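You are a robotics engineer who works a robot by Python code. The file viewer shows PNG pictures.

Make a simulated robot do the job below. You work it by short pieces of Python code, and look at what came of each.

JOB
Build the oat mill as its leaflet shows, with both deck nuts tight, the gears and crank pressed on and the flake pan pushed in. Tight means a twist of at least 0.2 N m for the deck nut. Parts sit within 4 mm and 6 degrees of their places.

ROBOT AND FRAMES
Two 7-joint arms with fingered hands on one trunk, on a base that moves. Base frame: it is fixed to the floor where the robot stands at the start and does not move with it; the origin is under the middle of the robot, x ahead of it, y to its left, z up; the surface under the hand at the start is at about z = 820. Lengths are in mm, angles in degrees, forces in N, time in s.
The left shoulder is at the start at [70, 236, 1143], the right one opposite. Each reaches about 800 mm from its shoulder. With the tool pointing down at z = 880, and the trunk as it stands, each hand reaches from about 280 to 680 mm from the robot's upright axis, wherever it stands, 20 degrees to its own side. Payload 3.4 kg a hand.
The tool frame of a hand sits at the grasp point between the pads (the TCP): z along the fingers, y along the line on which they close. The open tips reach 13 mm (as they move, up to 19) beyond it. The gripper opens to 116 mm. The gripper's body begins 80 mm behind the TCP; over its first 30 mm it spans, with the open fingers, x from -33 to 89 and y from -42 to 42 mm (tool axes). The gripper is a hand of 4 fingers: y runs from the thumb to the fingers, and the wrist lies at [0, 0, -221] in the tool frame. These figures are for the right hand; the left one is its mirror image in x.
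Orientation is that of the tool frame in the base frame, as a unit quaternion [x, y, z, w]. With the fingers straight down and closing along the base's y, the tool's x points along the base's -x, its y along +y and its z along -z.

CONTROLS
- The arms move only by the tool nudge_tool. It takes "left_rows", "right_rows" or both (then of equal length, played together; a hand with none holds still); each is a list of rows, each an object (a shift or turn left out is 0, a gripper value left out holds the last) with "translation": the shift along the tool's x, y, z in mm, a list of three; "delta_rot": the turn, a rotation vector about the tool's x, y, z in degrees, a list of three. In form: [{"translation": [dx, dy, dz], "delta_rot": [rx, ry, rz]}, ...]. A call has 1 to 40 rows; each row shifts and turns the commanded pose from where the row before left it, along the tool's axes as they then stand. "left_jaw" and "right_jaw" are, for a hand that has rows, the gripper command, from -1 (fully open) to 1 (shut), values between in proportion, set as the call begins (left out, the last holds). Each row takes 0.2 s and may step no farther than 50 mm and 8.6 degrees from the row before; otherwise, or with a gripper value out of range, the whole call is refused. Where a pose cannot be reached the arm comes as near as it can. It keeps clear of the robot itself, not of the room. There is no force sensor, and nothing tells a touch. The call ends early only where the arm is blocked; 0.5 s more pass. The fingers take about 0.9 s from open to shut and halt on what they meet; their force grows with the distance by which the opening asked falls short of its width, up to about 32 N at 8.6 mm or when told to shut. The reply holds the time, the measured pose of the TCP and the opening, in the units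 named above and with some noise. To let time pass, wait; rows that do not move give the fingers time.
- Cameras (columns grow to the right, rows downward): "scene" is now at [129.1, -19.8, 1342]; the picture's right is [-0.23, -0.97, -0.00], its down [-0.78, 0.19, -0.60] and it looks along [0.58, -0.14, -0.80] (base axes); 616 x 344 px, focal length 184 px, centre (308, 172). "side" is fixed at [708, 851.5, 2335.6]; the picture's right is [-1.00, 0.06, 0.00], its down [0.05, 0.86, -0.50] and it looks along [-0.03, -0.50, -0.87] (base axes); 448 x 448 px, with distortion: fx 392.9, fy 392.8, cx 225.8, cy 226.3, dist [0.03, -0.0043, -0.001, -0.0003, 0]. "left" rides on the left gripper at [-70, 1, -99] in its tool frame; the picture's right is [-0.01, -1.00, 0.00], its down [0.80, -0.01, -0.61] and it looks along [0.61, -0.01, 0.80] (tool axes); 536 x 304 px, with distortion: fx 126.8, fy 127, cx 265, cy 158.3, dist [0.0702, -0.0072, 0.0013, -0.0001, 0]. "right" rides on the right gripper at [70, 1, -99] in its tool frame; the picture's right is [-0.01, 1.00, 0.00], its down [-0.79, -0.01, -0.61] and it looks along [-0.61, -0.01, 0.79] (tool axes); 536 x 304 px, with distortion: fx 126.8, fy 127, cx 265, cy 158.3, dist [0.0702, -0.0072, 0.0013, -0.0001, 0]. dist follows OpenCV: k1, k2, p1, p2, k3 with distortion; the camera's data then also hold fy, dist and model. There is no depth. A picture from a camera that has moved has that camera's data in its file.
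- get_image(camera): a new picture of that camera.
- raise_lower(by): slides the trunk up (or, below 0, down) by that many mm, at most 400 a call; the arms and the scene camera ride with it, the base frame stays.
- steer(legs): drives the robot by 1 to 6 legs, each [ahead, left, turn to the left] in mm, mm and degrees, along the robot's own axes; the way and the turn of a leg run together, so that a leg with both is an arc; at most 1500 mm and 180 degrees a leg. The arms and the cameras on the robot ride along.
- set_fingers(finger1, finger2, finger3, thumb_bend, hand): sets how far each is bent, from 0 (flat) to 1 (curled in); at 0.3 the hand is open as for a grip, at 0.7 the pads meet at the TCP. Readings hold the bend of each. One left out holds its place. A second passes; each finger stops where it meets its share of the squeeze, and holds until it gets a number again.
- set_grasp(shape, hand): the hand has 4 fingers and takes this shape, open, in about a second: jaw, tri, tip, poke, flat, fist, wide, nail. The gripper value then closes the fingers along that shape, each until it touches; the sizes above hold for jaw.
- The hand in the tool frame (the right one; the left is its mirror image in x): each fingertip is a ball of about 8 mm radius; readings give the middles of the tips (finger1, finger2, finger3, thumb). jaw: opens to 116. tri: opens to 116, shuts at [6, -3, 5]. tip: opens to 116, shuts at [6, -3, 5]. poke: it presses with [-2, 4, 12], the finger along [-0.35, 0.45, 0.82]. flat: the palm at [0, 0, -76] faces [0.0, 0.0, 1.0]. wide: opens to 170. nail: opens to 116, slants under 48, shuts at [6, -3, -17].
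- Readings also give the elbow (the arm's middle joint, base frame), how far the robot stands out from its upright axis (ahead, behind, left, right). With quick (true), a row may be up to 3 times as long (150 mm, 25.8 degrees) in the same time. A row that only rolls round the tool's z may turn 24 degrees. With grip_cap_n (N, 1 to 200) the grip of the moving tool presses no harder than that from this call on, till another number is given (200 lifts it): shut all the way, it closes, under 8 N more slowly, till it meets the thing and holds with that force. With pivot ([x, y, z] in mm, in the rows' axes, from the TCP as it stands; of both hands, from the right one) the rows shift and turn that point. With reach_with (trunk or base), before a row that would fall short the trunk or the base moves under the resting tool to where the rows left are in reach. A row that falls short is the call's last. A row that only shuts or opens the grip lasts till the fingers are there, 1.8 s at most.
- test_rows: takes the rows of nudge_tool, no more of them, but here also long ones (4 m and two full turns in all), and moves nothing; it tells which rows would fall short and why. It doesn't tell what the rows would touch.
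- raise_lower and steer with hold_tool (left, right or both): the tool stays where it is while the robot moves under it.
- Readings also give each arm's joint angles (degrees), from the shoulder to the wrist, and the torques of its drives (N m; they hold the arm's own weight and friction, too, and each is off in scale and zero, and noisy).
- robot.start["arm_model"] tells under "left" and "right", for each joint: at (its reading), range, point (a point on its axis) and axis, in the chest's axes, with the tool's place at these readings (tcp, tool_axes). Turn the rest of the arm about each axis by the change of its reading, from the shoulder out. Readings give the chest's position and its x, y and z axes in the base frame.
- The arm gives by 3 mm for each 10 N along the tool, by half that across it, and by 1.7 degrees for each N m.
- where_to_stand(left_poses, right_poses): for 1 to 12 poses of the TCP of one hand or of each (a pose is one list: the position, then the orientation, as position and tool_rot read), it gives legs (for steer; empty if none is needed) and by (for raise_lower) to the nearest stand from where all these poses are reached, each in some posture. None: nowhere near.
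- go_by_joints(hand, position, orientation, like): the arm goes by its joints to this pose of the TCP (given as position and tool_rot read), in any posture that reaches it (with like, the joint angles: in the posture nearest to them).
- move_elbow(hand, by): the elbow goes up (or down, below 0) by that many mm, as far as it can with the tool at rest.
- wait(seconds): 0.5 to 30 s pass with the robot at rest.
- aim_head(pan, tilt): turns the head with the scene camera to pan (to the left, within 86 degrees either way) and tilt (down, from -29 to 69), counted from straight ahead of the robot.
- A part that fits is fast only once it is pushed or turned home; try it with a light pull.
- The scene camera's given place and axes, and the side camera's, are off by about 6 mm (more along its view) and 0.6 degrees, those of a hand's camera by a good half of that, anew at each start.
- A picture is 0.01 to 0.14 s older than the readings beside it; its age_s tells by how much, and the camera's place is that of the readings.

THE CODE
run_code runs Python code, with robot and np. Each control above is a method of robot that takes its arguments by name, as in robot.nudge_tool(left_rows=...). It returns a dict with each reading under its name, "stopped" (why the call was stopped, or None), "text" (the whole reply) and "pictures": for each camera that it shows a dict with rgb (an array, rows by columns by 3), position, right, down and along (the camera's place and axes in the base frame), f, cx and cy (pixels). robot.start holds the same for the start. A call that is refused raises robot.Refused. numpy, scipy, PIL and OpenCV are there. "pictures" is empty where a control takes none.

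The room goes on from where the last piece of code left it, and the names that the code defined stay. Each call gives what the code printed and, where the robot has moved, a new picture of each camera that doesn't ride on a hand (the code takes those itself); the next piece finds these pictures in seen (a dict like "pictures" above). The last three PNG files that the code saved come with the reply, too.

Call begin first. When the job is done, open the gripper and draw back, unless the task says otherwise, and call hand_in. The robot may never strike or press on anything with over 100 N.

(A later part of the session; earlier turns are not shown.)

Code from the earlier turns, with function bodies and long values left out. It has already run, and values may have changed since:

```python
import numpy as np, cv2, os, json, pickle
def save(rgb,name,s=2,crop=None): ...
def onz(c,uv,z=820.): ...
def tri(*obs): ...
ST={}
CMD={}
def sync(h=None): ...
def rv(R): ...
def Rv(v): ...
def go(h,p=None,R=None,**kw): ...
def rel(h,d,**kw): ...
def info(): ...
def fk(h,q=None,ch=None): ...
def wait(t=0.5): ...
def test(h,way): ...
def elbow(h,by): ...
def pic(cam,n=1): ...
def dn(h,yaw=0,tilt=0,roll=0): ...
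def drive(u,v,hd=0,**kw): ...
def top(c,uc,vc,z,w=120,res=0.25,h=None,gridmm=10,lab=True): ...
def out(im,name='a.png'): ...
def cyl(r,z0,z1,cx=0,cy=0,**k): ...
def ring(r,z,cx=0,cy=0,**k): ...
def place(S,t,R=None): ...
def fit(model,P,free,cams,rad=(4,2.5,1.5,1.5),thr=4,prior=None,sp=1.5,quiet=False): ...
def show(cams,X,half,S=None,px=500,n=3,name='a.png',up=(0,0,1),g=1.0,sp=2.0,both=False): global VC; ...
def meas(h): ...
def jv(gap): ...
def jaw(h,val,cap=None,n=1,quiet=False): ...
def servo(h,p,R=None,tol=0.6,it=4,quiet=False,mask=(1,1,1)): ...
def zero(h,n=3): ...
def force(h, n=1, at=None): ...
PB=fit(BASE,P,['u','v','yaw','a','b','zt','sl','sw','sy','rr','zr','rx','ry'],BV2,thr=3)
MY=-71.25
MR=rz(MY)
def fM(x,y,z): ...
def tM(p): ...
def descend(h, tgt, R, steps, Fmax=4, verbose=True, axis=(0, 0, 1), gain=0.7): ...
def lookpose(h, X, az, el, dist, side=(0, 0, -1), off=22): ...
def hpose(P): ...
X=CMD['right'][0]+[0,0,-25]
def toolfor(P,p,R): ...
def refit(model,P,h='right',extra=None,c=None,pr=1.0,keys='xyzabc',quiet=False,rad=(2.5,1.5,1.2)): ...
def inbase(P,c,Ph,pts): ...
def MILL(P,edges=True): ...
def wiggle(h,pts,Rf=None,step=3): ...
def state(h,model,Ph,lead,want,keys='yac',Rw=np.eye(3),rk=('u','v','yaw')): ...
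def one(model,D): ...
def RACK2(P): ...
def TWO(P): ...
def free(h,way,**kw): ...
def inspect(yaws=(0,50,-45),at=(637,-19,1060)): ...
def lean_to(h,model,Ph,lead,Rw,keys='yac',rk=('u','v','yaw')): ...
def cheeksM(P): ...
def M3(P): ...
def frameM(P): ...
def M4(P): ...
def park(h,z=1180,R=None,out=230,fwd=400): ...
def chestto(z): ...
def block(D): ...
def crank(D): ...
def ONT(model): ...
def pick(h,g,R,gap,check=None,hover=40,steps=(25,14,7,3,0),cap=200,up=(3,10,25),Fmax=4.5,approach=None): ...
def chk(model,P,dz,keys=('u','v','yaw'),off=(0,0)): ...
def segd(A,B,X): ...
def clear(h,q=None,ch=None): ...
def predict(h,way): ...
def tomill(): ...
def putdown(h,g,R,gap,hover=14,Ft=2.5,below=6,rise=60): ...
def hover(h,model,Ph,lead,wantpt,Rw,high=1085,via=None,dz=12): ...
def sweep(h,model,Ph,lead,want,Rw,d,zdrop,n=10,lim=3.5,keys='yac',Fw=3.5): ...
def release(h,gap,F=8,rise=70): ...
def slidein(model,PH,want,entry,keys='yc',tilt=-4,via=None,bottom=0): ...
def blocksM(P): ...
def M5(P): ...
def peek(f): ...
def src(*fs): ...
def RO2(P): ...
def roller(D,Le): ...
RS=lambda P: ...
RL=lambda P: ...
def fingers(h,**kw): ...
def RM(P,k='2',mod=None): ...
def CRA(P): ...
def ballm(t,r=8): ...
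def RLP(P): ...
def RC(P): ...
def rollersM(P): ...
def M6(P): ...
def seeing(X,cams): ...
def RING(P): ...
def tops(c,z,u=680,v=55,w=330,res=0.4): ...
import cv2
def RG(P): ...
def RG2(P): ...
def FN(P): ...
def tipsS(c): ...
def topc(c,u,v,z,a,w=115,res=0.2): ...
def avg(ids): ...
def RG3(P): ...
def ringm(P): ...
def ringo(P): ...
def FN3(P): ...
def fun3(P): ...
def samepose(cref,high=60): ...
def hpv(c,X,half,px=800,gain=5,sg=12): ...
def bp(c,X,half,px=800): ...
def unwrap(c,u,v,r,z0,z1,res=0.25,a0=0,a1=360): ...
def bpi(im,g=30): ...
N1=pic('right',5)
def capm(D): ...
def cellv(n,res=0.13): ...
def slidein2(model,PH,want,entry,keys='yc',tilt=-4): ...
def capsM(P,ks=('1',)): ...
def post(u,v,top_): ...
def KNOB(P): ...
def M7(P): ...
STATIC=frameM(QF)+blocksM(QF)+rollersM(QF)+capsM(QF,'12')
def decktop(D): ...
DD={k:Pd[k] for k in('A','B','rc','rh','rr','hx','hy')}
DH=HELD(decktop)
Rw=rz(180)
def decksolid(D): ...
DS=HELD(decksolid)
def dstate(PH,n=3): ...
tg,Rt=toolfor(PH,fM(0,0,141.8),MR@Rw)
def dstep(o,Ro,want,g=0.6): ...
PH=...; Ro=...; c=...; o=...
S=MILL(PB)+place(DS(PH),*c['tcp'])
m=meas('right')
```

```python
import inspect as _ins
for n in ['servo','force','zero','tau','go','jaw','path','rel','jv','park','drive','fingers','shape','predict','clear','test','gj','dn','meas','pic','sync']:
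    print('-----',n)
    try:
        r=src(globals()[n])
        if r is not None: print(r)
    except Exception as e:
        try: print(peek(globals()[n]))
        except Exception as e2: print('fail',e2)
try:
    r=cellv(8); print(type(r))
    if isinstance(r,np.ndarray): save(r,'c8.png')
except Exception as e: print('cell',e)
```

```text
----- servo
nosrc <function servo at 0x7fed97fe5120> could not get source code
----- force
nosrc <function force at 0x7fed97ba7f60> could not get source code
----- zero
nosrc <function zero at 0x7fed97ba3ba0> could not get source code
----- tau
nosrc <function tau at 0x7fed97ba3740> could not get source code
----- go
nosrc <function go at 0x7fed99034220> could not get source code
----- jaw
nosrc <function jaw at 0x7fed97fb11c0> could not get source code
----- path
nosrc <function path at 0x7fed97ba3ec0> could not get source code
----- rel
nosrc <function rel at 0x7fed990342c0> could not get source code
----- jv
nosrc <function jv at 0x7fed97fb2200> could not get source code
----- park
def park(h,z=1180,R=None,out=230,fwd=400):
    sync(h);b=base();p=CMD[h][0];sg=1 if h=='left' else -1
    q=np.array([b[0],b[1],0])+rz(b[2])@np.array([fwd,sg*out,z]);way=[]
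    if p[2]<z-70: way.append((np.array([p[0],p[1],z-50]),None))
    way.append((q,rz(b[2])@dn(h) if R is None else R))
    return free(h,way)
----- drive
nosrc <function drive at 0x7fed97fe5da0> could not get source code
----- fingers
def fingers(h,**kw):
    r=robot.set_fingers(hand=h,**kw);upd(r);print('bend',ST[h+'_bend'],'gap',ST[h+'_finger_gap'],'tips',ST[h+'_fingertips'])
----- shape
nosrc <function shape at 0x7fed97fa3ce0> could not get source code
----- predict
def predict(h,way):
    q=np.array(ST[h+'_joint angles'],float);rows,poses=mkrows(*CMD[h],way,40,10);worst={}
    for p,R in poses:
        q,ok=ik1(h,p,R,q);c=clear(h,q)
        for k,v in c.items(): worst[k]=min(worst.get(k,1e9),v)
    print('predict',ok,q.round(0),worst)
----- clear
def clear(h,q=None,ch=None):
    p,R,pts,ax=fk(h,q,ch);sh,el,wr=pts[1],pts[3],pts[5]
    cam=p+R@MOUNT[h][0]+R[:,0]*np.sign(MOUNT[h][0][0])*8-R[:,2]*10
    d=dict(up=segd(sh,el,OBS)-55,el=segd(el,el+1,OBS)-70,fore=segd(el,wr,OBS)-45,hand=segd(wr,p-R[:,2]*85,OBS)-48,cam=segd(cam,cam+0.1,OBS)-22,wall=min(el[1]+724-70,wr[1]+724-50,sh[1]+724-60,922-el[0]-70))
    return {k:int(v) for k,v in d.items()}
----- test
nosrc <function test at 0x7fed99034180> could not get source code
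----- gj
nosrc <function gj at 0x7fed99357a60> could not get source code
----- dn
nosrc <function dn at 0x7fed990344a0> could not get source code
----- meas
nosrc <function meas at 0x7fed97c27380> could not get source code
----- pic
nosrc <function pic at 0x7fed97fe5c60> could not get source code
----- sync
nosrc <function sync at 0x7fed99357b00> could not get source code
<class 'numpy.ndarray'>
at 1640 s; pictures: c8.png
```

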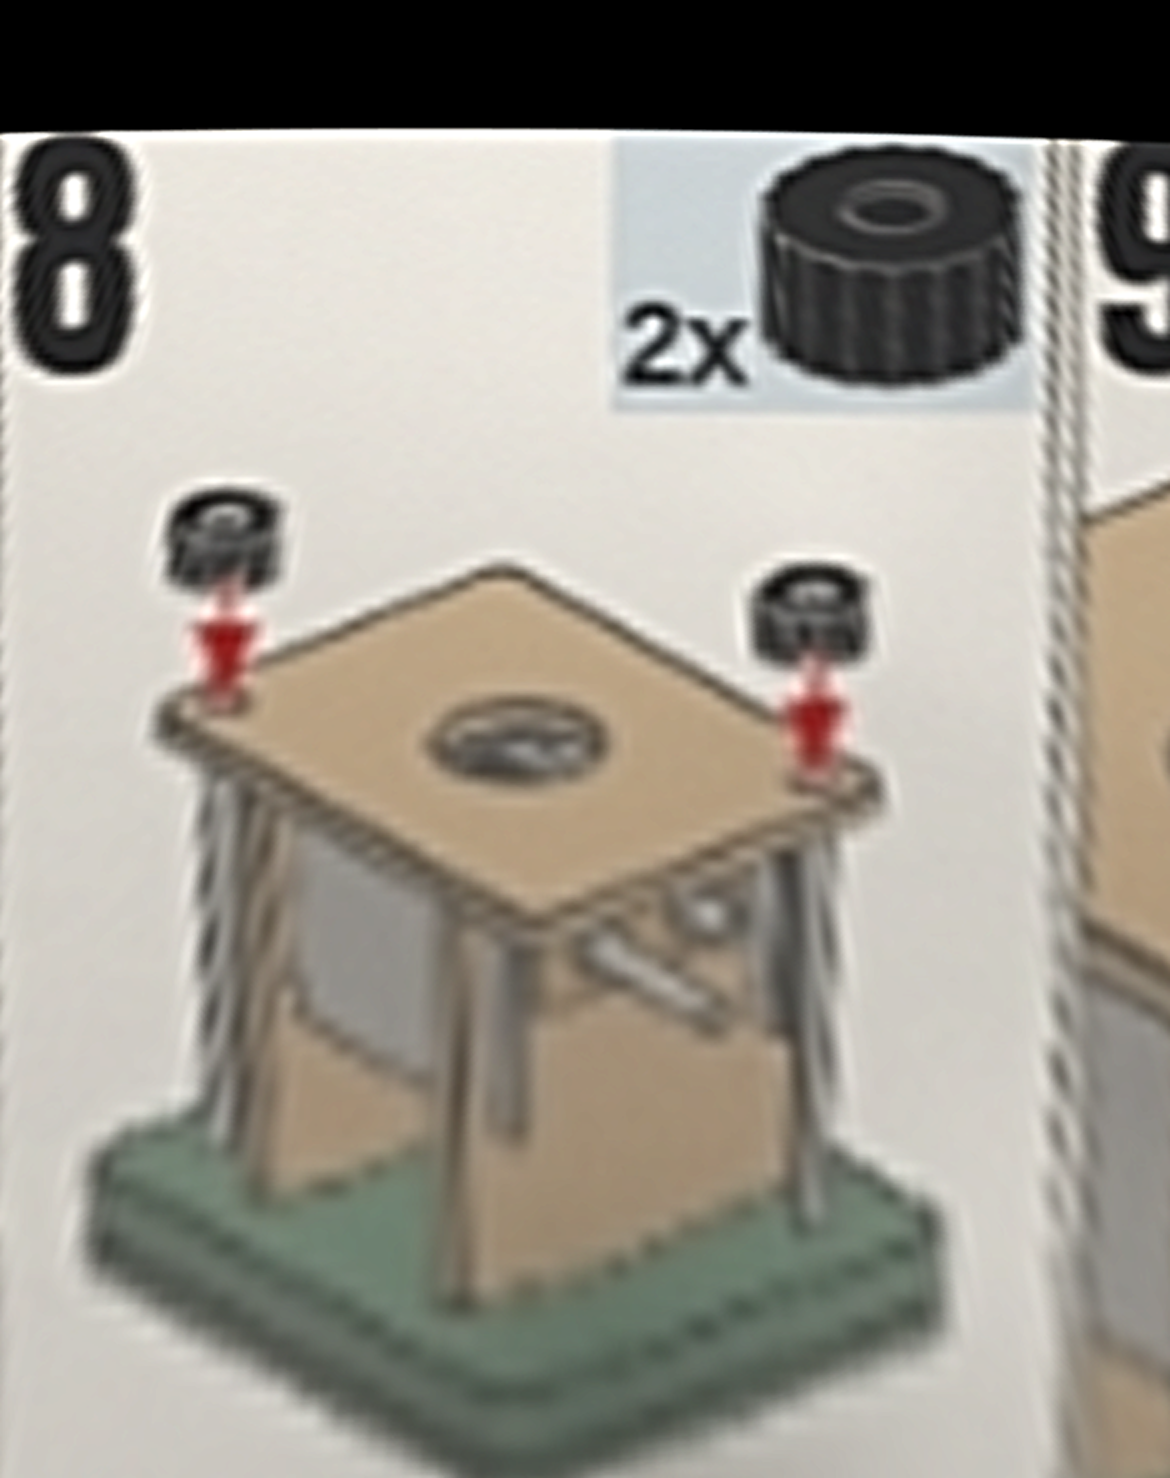

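```python
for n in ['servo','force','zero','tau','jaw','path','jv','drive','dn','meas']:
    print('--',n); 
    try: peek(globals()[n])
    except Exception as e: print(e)
info()
p,R=lookpose('right',fM(0,0,112),108.75,14,190);print(p,R)
sync('right');print(CMD['right'])
predict('right',[(CMD['right'][0]+[0,0,60],None),(p+[0,0,90],R),(p,R)])
print(test('right',[(CMD['right'][0]+[0,0,60],None),(p+[0,0,90],R),(p,R)]))
```

```text
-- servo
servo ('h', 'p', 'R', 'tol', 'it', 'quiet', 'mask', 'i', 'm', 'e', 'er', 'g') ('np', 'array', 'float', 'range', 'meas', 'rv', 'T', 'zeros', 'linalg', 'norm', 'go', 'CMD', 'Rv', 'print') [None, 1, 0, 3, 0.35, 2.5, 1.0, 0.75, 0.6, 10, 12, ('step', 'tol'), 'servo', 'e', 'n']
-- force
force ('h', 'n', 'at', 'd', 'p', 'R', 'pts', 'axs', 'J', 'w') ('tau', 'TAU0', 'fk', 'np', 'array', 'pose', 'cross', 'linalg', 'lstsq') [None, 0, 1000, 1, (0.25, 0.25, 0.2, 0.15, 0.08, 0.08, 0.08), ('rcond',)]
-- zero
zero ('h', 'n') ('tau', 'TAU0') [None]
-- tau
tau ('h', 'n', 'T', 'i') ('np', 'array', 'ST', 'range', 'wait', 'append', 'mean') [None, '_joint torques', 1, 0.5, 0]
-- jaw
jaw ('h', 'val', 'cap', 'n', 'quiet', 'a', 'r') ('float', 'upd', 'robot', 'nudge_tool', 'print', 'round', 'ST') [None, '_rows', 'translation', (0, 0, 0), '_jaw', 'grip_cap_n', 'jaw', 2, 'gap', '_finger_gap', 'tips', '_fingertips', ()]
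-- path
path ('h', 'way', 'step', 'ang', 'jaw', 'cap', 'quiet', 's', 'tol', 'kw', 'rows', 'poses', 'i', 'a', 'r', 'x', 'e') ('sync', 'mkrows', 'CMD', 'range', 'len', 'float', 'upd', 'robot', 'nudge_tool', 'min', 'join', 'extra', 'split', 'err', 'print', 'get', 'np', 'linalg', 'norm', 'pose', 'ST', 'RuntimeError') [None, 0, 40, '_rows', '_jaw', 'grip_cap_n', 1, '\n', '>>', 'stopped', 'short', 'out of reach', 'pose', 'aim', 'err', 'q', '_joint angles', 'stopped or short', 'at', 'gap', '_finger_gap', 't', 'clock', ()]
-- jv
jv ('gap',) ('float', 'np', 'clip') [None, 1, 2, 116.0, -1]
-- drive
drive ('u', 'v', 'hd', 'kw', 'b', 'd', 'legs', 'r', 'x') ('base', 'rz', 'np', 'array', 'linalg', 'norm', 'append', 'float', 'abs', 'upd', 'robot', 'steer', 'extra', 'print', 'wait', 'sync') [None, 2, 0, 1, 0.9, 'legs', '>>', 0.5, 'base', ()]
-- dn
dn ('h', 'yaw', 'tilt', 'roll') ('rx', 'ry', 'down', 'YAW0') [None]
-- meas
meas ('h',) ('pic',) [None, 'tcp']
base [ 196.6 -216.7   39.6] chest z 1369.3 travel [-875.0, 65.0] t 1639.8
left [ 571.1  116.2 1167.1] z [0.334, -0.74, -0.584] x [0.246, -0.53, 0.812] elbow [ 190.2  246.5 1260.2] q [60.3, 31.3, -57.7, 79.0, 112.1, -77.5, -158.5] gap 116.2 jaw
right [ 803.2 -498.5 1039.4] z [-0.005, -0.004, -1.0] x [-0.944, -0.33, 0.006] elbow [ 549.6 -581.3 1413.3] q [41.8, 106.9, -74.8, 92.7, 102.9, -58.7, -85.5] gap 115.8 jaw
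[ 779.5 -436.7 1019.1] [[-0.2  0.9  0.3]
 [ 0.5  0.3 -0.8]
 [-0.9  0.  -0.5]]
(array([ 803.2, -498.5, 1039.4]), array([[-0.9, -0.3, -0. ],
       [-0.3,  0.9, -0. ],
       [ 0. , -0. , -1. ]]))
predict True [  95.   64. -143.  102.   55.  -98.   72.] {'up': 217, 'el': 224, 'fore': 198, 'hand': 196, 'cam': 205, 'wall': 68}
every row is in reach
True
at 1640 s; pictures: scene, side
```

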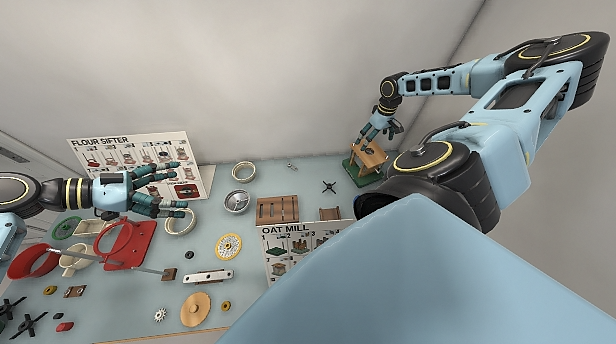

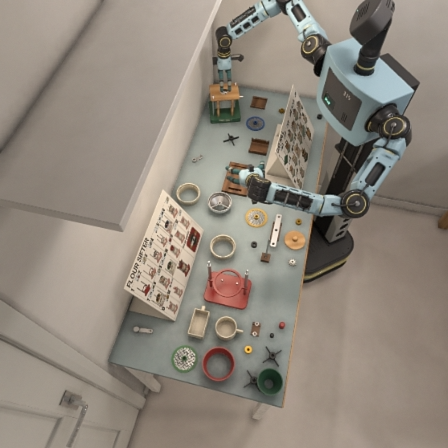

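```python
free('right',[(CMD['right'][0]+[0,0,60],None),(p+[0,0,90],R),(p,R)])
c=pic('right',3);SV1=c
DK=place(decksolid(dict(DD)) if isinstance(decksolid(dict(DD)),list) else [decksolid(dict(DD))],np.array(fM(0,0,118.3)),MR)
print(DD)
show([c],fM(-40,0,108),80,S=STATIC+DK,px=900,n=2,name='a.png',both=True)
```

```text
{'A': 54.98492068737799, 'B': 70.97224892575218, 'rc': 8.645224177597651, 'rh': 19.83541894569325, 'rr': 4.991064576076359, 'hx': 42, 'hy': 60, 'T': 6}
at 1645 s; pictures: scene, side, a.png
```

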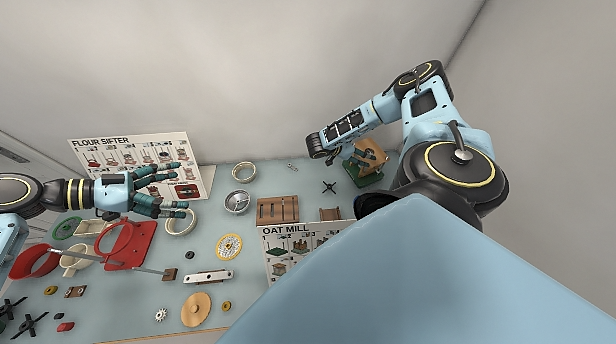

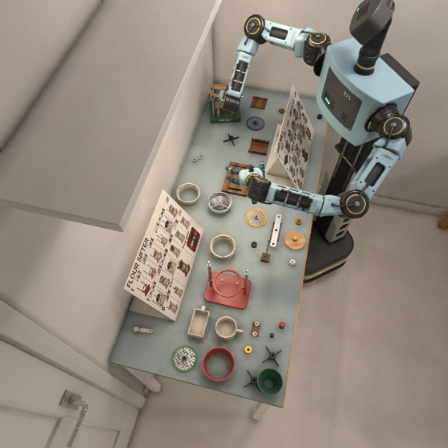

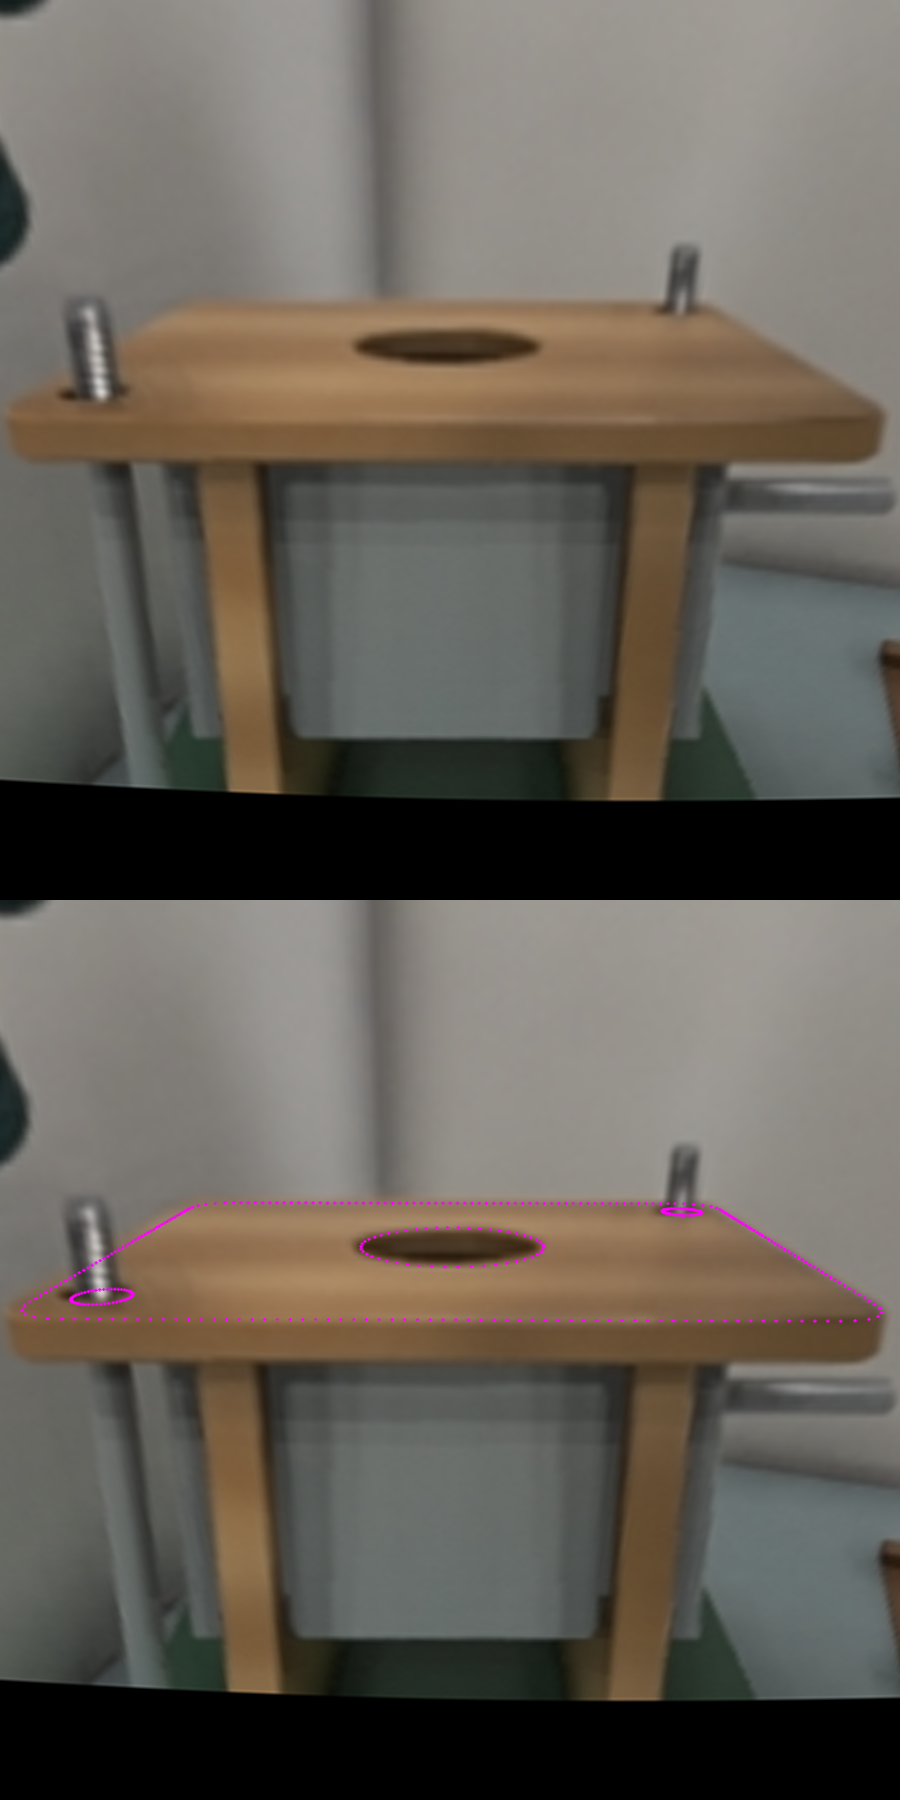

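```python
DD['T']=8
am=robot.start['arm_model']['right']
print(am.keys() if isinstance(am,dict) else type(am))
try:
    for j in am['joints']: print(j['range'])
except Exception as e: print(am)
sync('right');p0=CMD['right'][0]
way=[(p0+[0,0,90],None),(np.array([780,-490,1130.]),dn('right',MY+90))]
predict('right',way)
for yaw in (-135,-90,-45,0,45,90):
    w=way+[(np.array([560,-590,1130.]),dn('right',(MY+90+yaw)/2)),(np.array([340,-590,1050.]),dn('right',yaw)),(np.array([310,-585,835.]),dn('right',yaw))]
    print(yaw,end=' ');predict('right',w)
```

```text
dict_keys(['at', 'range', 'point', 'axis', 'slides', 'tcp', 'tool_axes'])
{'at': [-0.89, 136.29, 18.91, 109.39, -41.27, 87.47, 116.79], 'range': [[-66.0, 170.0], [-23.0, 147.0], [-147.0, 147.0], [2.0, 144.0], [-164.0, 164.0], [-115.0, 115.0], [-172.0, 172.0]], 'point': [[66.9, -167.8, 0.5], [66.9, -234.7, 0.6], [67.7, -291.3, 59.9], [96.7, -416.7, 204.5], [192.6, -389.4, 222.2], [376.7, -296.5, 213.8], [376.9, -296.5, 158.8]], 'axis': [[0.0, -1.0, 0.0012], [-0.9999, 0.0, 0.0128], [0.0093, -0.6902, 0.7236], [-0.3157, 0.6846, 0.657], [0.8919, 0.4504, -0.0407], [-0.4509, 0.8926, -0.0028], [0.0044, -0.0009, -1.0]], 'slides': [False, False, False, False, False, False, False], 'tcp': [377.6, -296.7, -7.7], 'tool_axes': [[-1.0, -0.0001, -0.0044], [-0.0001, 1.0, -0.0009], [0.0044, -0.0009, -1.0]]}
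predict True [ 120.  118. -111.  103.   78.  -99.  -82.] {'up': 179, 'el': 170, 'fore': 188, 'hand': 202, 'cam': 199, 'wall': 48}
-135 predict True [   7.   65. -141.  103.  132.   57.   51.] {'up': 120, 'el': 105, 'fore': 55, 'hand': 62, 'cam': 28, 'wall': 39}
-90 predict True [   7.   65. -141.  103.  132.   57.    6.] {'up': 120, 'el': 105, 'fore': 55, 'hand': 62, 'cam': 51, 'wall': 33}
-45 predict True [   7.   65. -141.  103.  132.   57.  -39.] {'up': 120, 'el': 105, 'fore': 55, 'hand': 62, 'cam': 95, 'wall': 33}
0 predict True [   7.   65. -141.  103.  132.   57.  -84.] {'up': 120, 'el': 105, 'fore': 55, 'hand': 62, 'cam': 124, 'wall': 33}
45 predict True [   7.   65. -141.  103.  132.   57. -129.] {'up': 120, 'el': 105, 'fore': 55, 'hand': 57, 'cam': 147, 'wall': 33}
90 predict False [   9.   63. -145.  102.  131.   58. -170.] {'up': 114, 'el': 99, 'fore': 52, 'hand': 55, 'cam': 152, 'wall': 33}
at 1645 s; pictures: none, as the robot has not moved
```

```python
w=way+[(np.array([560,-590,1130.]),dn('right',9)),(np.array([400,-600,1030.]),dn('right',0))]
free('right',w)
N1=[pic('right',2)]
w=[(np.array([330,-595,930.]),dn('right',0))];predict('right',w);free('right',w);N1.append(pic('right',2))
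print(ST['right_joint angles'],clear('right'))
save(np.hstack([top(N1[1],400,-580,825,w=150,res=0.35)]),'a.png')
save(cv2.resize(N1[1]['rgb'],None,fx=3,fy=3,interpolation=cv2.INTER_CUBIC),'b.png')
```

```text
>> right hand out of reach, approached as far as the arm can: row 22 (row 22: joint 2 at its end (1 is at the shoulder); short by 21.0 mm and 1.0 degrees)
pose [ 641.9 -555.9 1124.5] aim [ 400. -600. 1030.] err [241.9  44.1  94.5] [ 0.3  0.2 13. ] q [66.8, 146.8, -90.4, 125.7, 98.8, -68.1, -86.0]
Traceback (most recent call last):
  File "code194", line 2, in <module>
    free('right',w)
    ~~~~^^^^^^^^^^^
  File "code69", line 3, in free
    kw.setdefault('tol',12);kw.setdefault('step',35);return path(h,way,s=True,**kw)
                                                            ~~~~^^^^^^^^^^^^^^^^^^^
RuntimeError: stopped or short
at 1650 s; pictures: scene, side
```

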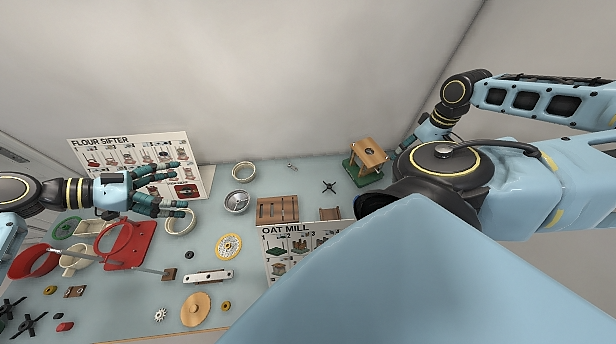

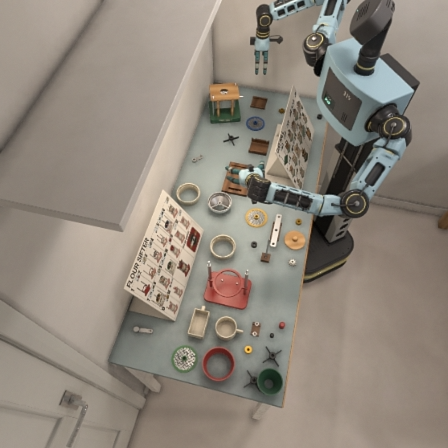

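```python
sync('right');print(CMD['right'][0])
w=[(np.array([630,-570,1030.]),dn('right',10)),(np.array([540,-600,970.]),dn('right',5)),(np.array([400,-605,960.]),dn('right',0))]
predict('right',w);print(test('right',w))
w2=w+[(np.array([329,-585,835.]),dn('right',0))];predict('right',w2);print(test('right',w2))
```

```text
[ 641.9 -555.9 1124.5]
predict False [  50.  145. -145.  127.   66.  -11.  -68.] {'up': 235, 'el': 305, 'fore': 102, 'hand': 62, 'cam': 83, 'wall': 33}
right hand would fall short: row 3 (row 3: joint 2, 3 at its end (1 is at the shoulder); short by 6.0 mm and 0.0 degrees; another posture of the arm reaches the last pose; with reach_with the robot looks for a place from which the rows are in reach)
False
predict False [  63.  145. -145.  117.   86.  -27.  -87.] {'up': 235, 'el': 305, 'fore': 85, 'hand': 61, 'cam': 83, 'wall': 33}
right hand would fall short: row 3 (row 3: joint 2, 3 at its end (1 is at the shoulder); short by 6.0 mm and 0.0 degrees; another posture of the arm reaches the last pose; with reach_with the robot looks for a place from which the rows are in reach)
False
at 1650 s; pictures: scene, side
```

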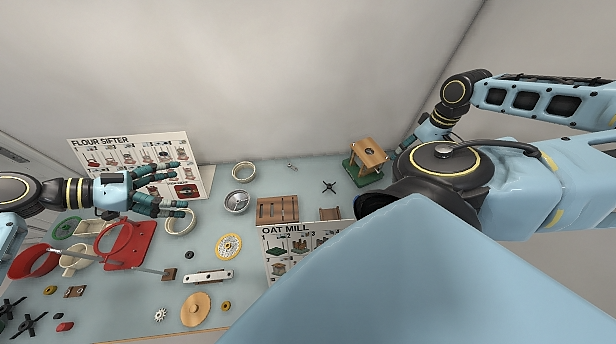

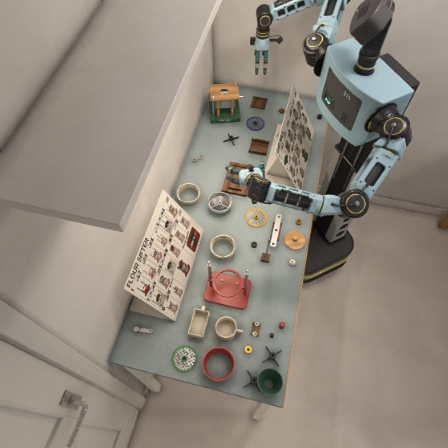

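```python
p,R,pts,ax=fk('right');sh,el,wr=pts[1],pts[3],pts[5];print(sh,el,wr,np.linalg.norm(el-sh),np.linalg.norm(wr-el))
a=(wr-sh)/np.linalg.norm(wr-sh)
for t in range(-90,91,15):
    e=sh+Rv(a*t)@(el-sh);print(t,e)
print(ST.keys())
print([ (k,ST[k]) for k in ST if 'stand' in k or 'out' in k])
```

```text
[ 401.1 -352.9 1369.5] [ 361.6 -611.8 1453. ] [ 640.9 -556.4 1344.1] 274.934865483525 304.849543178014
-90 [ 574.8 -376.6 1581.3]
-75 [ 536.4 -423.9 1598.1]
-60 [ 495.5 -472.1 1598.5]
-45 [ 454.9 -518.  1582.6]
-30 [ 417.4 -558.2 1551.5]
-15 [ 385.6 -590.3 1507.3]
0 [ 361.6 -611.8 1453. ]
15 [ 346.9 -621.5 1392.2]
30 [ 342.8 -618.5 1329.2]
45 [ 349.3 -603.2 1268.3]
60 [ 366.2 -576.6 1213.5]
75 [ 392.1 -540.4 1168.6]
90 [ 425.5 -497.2 1136.7]
dict_keys(['stopped', 'text', 'clock', 'left_position', 'left_tool_rot', 'left_finger_gap', 'left_shape', 'left_bend', 'left_fingertips', 'left_joint angles', 'left_joint torques', 'left_elbow', 'right_position', 'right_tool_rot', 'right_finger_gap', 'right_shape', 'right_bend', 'right_fingertips', 'right_joint angles', 'right_joint torques', 'right_elbow', 'trunk travel left (down, up)', 'robot x, y, heading', 'stands out', 'chest position', 'chest axes', 'head pan, tilt', "right joints allow a turn about the tool's z of", 'right hand out of reach, approached as far as the arm can', "left joints allow a turn about the tool's z of"])
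[('stands out', [602.0, 263.0, 432.0, 626.0]), ("right joints allow a turn about the tool's z of", [260.0, -80.0]), ('right hand out of reach, approached as far as the arm can', 'row 22 (row 22: joint 2 at its end (1 is at the shoulder); short by 21.0 mm and 1.0 degrees)'), ("left joints allow a turn about the tool's z of", [10.0, -350.0])]
at 1650 s; pictures: none, as the robot has not moved
```

```python
elbow('right',-160);sync('right');info();print(clear('right'))
w=[(np.array([630,-570,1030.]),dn('right',10)),(np.array([540,-600,990.]),dn('right',5)),(np.array([400,-605,960.]),dn('right',0))]
predict('right',w);print(test('right',w))
w2=w+[(np.array([329,-585,835.]),dn('right',0))];predict('right',w2);print(test('right',w2))
```

```text
right hand out of reach, approached as far as the arm can: row 1
elbow [ 357.9 -615.6 1440.8] q [70.9, 146.7, -91.4, 125.7, 96.6, -71.1, -85.5] pos [ 642.5 -554.7 1122.4]
base [ 196.6 -216.7   39.6] chest z 1369.4 travel [-875.0, 65.0] t 1651.0
left [ 569.7  114.  1165.7] z [0.333, -0.738, -0.586] x [0.246, -0.532, 0.81] elbow [ 193.   247.3 1258.3] q [60.0, 30.9, -57.2, 78.7, 111.6, -77.8, -158.5] gap 116.2 jaw
right [ 642.5 -554.7 1122.4] z [-0.003, 0.005, -1.0] x [-0.975, -0.224, 0.002] elbow [ 357.9 -615.6 1440.8] q [70.9, 146.7, -91.4, 125.7, 96.6, -71.1, -85.5] gap 115.8 jaw
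{'up': 236, 'el': 318, 'fore': 260, 'hand': 167, 'cam': 163, 'wall': 38}
predict False [  50.  145. -145.  127.   65.  -11.  -68.] {'up': 236, 'el': 296, 'fore': 109, 'hand': 62, 'cam': 85, 'wall': 30}
right hand would fall short: row 3 (row 3: joint 2, 3 at its end (1 is at the shoulder); short by 5.0 mm and 0.0 degrees; another posture of the arm reaches the last pose; with reach_with the robot looks for a place from which the rows are in reach)
False
predict False [  63.  145. -145.  117.   86.  -27.  -86.] {'up': 236, 'el': 296, 'fore': 86, 'hand': 61, 'cam': 85, 'wall': 30}
right hand would fall short: row 3 (row 3: joint 2, 3 at its end (1 is at the shoulder); short by 5.0 mm and 0.0 degrees; another posture of the arm reaches the last pose; with reach_with the robot looks for a place from which the rows are in reach)
False
at 1651 s; pictures: scene, side
```

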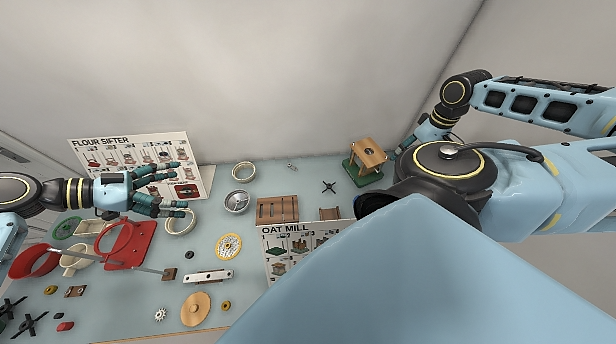

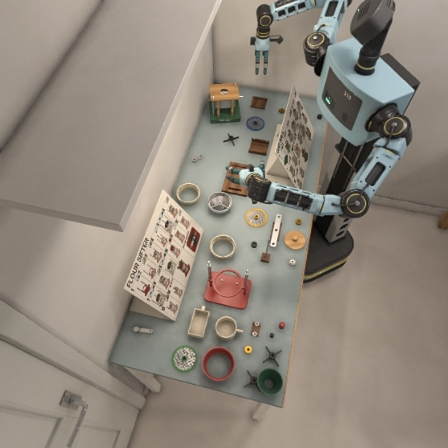

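```python
jaw('right',jv(60),cap=200,quiet=True)
w=[(np.array([690,-480,1150.]),None)];print(test('right',w));free('right',w)
park('right',1200);park('left',1200);info()
drive(60,-150,40);drive(20,-150,5);info();print(clear('right'))
```

```text
every row is in reach
True
base [ 196.6 -216.7   39.6] chest z 1372.1 travel [-875.0, 65.0] t 1660.7
left [ 358.6  215.6 1198.1] z [0.004, 0.002, -1.0] x [0.77, 0.639, 0.004] elbow [  67.7  283.  1347.1] q [74.8, 62.0, -64.2, 122.7, 90.3, -104.0, -30.9] gap 116.2 jaw
right [ 649.7 -135.3 1202.4] z [-0.001, -0.003, -1.0] x [-0.772, -0.636, 0.002] elbow [ 664.7 -431.8 1339.6] q [73.1, 61.2, -61.4, 122.0, 90.1, -105.8, -30.9] gap 59.7 jaw
base [  60.6 -150.    39.7]
base [  23.8 -148.4    4.9]
base [  23.8 -148.4    4.9] chest z 1371.6 travel [-878.0, 62.0] t 1666.8
left [ 398.2  114.4 1196.6] z [0.004, 0.001, -1.0] x [0.996, 0.088, 0.004] elbow [ 199.5  334.5 1344.2] q [74.8, 62.1, -64.1, 122.7, 90.4, -104.0, -30.9] gap 116.2 jaw
right [ 438.9 -341.7 1202.9] z [0.0, -0.002, -1.0] x [-0.996, -0.084, -0.0] elbow [ 279.6 -589.8 1340.2] q [73.1, 61.2, -61.4, 122.0, 90.1, -105.9, -30.9] gap 59.7 jaw
{'up': 276, 'el': 260, 'fore': 268, 'hand': 154, 'cam': 225, 'wall': 65}
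at 1667 s; pictures: scene, side
```

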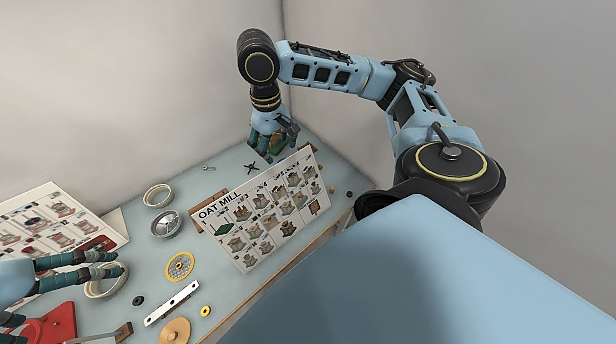

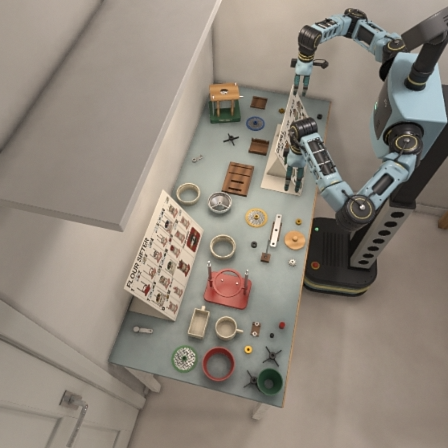

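```python
sync('right')
for yaw in (0,45,90,-45):
    w=[(np.array([480,-560,1170.]),dn('right',yaw/2)),(np.array([450,-600,1050.]),dn('right',yaw)),(np.array([400,-605,960.]),dn('right',yaw)),(np.array([329,-585,835.]),dn('right',yaw))]
    predict('right',w);print(test('right',w))
```

```text
predict True [ 34.  81. -92.  94.  71. -34. -62.] {'up': 298, 'el': 283, 'fore': 100, 'hand': 56, 'cam': 130, 'wall': 7}
every row is in reach
True
predict True [  34.   81.  -92.   94.   71.  -34. -107.] {'up': 298, 'el': 283, 'fore': 100, 'hand': 56, 'cam': 156, 'wall': 7}
every row is in reach
True
predict True [  34.   81.  -92.   94.   71.  -34. -152.] {'up': 298, 'el': 283, 'fore': 100, 'hand': 56, 'cam': 156, 'wall': 7}
every row is in reach
True
predict True [ 34.  81. -92.  94.  71. -34. -17.] {'up': 298, 'el': 283, 'fore': 100, 'hand': 56, 'cam': 85, 'wall': 7}
every row is in reach
True
at 1667 s; pictures: scene, side
```

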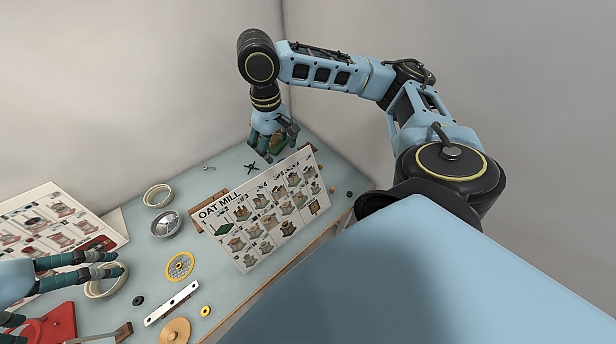

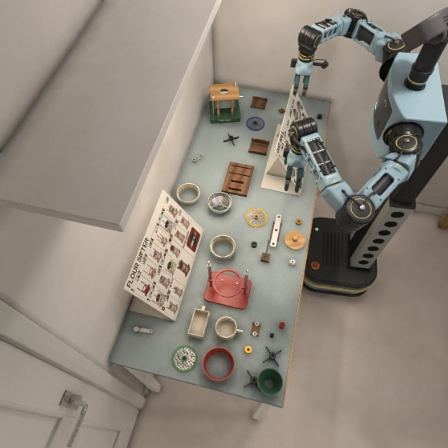

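```python
drive(24,-95,5);sync('right')
w=[(np.array([480,-540,1170.]),dn('right',0)),(np.array([470,-595,1120.]),dn('right',0)),(np.array([450,-600,1030.]),dn('right',0)),(np.array([440,-605,930.]),dn('right',0))]
predict('right',w)
N1=[]
for x in w:
    free('right',[x]);cl=clear('right');print(ST['right_joint angles'],cl)
    if min(cl.values())<15: break
N1.append(pic('right',2))
save(cv2.resize(N1[0]['rgb'],None,fx=3,fy=3,interpolation=cv2.INTER_CUBIC),'b.png')
```

```text
base [ 20.3 -96.4   5.1]
predict True [ 45.  80. -80.  77.  91. -55. -89.] {'up': 285, 'el': 270, 'fore': 88, 'hand': 63, 'cam': 108, 'wall': 62}
[63.0, 86.4, -58.6, 97.2, 88.9, -94.5, -74.8] {'up': 361, 'el': 347, 'fore': 260, 'hand': 124, 'cam': 182, 'wall': 64}
[57.3, 89.9, -62.3, 90.2, 90.0, -84.8, -84.8] {'up': 373, 'el': 360, 'fore': 229, 'hand': 108, 'cam': 167, 'wall': 61}
[48.3, 89.2, -69.0, 88.5, 90.0, -69.2, -85.7] {'up': 367, 'el': 353, 'fore': 153, 'hand': 66, 'cam': 129, 'wall': 61}
[39.9, 80.8, -73.9, 78.8, 89.2, -55.6, -87.9] {'up': 327, 'el': 312, 'fore': 87, 'hand': 62, 'cam': 108, 'wall': 70}
at 1675 s; pictures: scene, side
```

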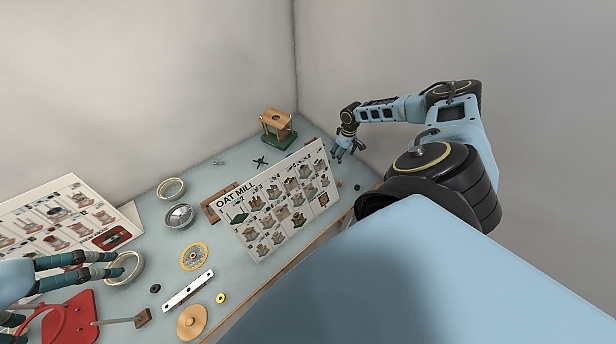

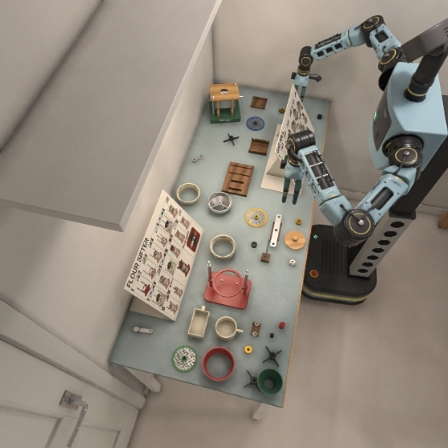

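```python
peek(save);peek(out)
free('right',[(np.array([345,-595,900.]),dn('right',0))]);print(ST['right_joint angles'],clear('right'))
N1.append(pic('right',3))
im=cv2.resize(N1[1]['rgb'],None,fx=3,fy=3,interpolation=cv2.INTER_CUBIC);print(im.shape,im.dtype)
from PIL import Image
Image.fromarray(np.clip(im,0,255).astype(np.uint8)).save('n1.png')
```

```text
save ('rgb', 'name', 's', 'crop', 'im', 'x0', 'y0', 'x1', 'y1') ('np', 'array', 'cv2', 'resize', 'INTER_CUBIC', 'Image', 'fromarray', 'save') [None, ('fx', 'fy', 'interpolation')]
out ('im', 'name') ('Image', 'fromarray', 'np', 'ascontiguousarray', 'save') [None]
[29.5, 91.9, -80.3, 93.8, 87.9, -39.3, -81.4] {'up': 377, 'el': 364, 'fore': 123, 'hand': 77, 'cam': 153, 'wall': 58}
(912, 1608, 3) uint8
at 1677 s; pictures: scene, side, n1.png
```

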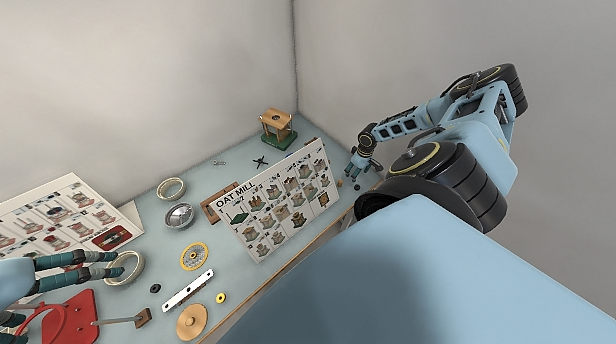

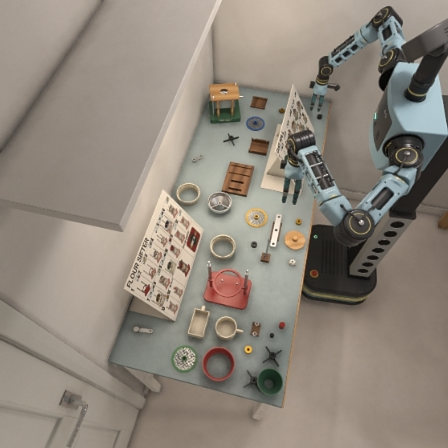

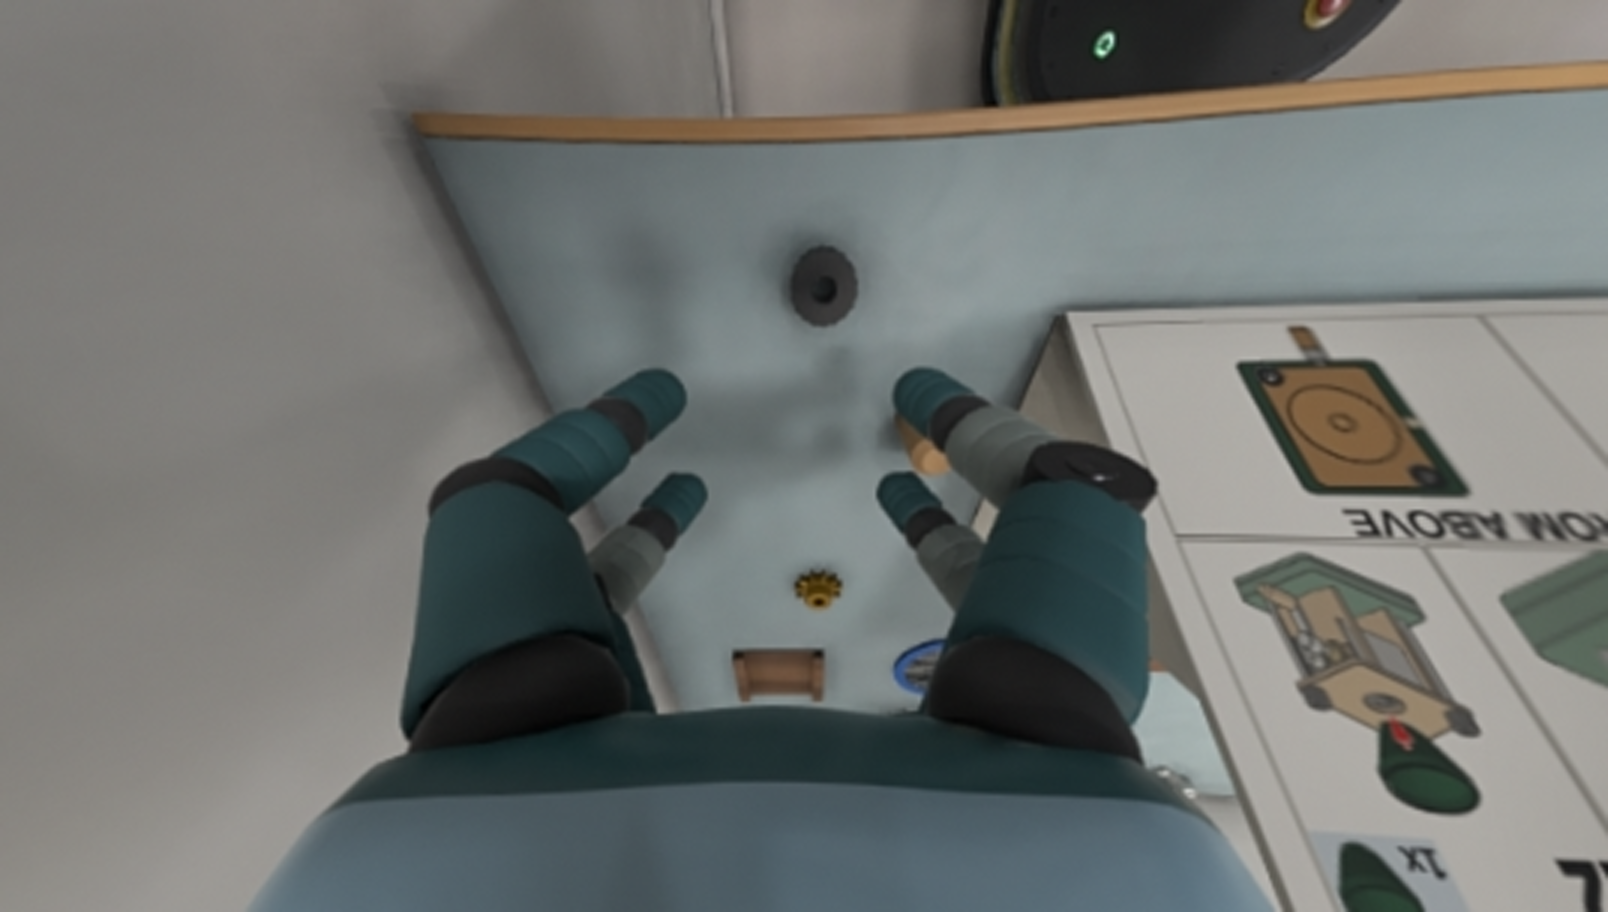

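```python
free('right',[(np.array([270,-590,872.]),dn('right',0))]);print(ST['right_joint angles'],clear('right'))
N1.append(pic('right',3))
free('right',[(np.array([325,-587,865.]),dn('right',0))]);N1.append(pic('right',3))
def nutm(P): return [cyl(P['R'],0,P['H']),ring(P['r'],P['H'])]
NUT=ONT(nutm)
Pn=dict(u=310,v=-585,z=820.6,yaw=0,R=13,H=14,r=4.5)
X=tri([N1[1],N1[3]],[(824/3,287/3),None]) if False else onz(N1[1],824/3-0.33,287/3-0.33,834)
print(X);Pn['u'],Pn['v']=X[0],X[1]
Pn=fit(NUT,Pn,['u','v','R','H','r'],N1[1:],rad=2.5)
print(Pn)
show(N1[1:],[Pn['u'],Pn['v'],828],25,S=NUT(Pn),px=500,n=3,name='a.png',both=True,g=0.6)
```

```text
[22.4, 94.8, -86.7, 99.3, 81.1, -26.1, -74.8] {'up': 387, 'el': 376, 'fore': 159, 'hand': 103, 'cam': 191, 'wall': 57}
Traceback (most recent call last):
  File "code202", line 7, in <module>
    X=tri([N1[1],N1[3]],[(824/3,287/3),None]) if False else onz(N1[1],824/3-0.33,287/3-0.33,834)
                                                            ~~~^^^^^^^^^^^^^^^^^^^^^^^^^^^^^^^^^
TypeError: onz() takes from 2 to 3 positional arguments but 4 were given
at 1679 s; pictures: scene, side
```

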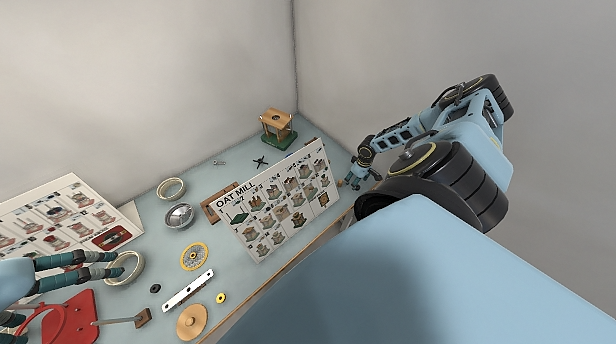

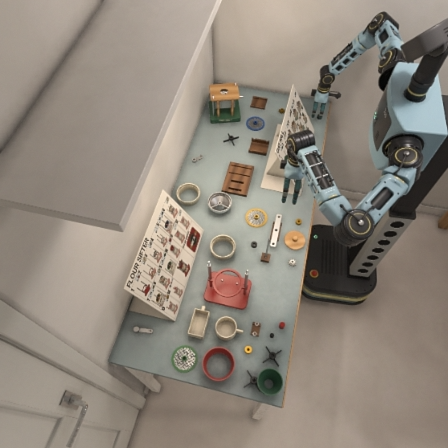

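```python
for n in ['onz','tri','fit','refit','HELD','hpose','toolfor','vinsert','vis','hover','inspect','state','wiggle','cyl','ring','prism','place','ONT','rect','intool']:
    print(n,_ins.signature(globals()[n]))
X=onz(N1[1],(824/3-0.33,287/3-0.33),834)
print(X);Pn['u'],Pn['v']=X[0],X[1]
Pn=fit(NUT,Pn,['u','v','R','H','r'],N1[1:],rad=2.5)
print(Pn)
show(N1[1:],[Pn['u'],Pn['v'],828],25,S=NUT(Pn),px=500,n=3,name='a.png',both=True,g=0.6)
```

```text
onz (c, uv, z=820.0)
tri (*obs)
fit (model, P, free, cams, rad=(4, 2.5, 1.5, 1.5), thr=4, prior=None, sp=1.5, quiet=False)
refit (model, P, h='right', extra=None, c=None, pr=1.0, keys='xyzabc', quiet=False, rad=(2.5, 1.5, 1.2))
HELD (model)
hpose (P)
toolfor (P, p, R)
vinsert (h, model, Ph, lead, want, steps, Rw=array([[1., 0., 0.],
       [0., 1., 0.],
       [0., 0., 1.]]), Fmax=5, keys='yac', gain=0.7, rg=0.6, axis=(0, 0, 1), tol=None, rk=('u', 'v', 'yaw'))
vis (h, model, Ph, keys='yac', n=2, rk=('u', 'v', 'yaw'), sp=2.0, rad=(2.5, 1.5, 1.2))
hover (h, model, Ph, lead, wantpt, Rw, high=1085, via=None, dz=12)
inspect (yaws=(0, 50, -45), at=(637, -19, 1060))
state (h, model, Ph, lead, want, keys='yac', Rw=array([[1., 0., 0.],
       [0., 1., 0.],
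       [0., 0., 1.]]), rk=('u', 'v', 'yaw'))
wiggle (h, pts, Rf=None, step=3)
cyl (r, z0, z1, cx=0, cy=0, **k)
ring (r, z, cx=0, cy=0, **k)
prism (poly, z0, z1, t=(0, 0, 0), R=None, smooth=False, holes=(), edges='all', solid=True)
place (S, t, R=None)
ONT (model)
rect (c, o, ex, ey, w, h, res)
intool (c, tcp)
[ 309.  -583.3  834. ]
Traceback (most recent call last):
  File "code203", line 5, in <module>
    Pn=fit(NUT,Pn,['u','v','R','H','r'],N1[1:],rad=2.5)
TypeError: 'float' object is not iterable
at 1679 s; pictures: none, as the robot has not moved
```

```python
Pn=fit(NUT,Pn,['u','v','R','H','r'],N1[1:],rad=(2.5,1.5,1.2),sp=1.0)
print(Pn)
show(N1[1:],[Pn['u'],Pn['v'],828],25,S=NUT(Pn),px=500,n=3,name='a.png',both=True,g=0.6)
```

```text
fit u=309.8(0.3) v=-583.9(0.2) R=13.2(0.2) H=13.8(0.7) r=4.4(0.2) n 392 med 0.15
{'u': 309.840582928251, 'v': -583.9038830839659, 'z': 820.6, 'yaw': 0, 'R': 13.154153377837167, 'H': 13.766401486849315, 'r': 4.352561882735744}
at 1679 s; pictures: a.png
```

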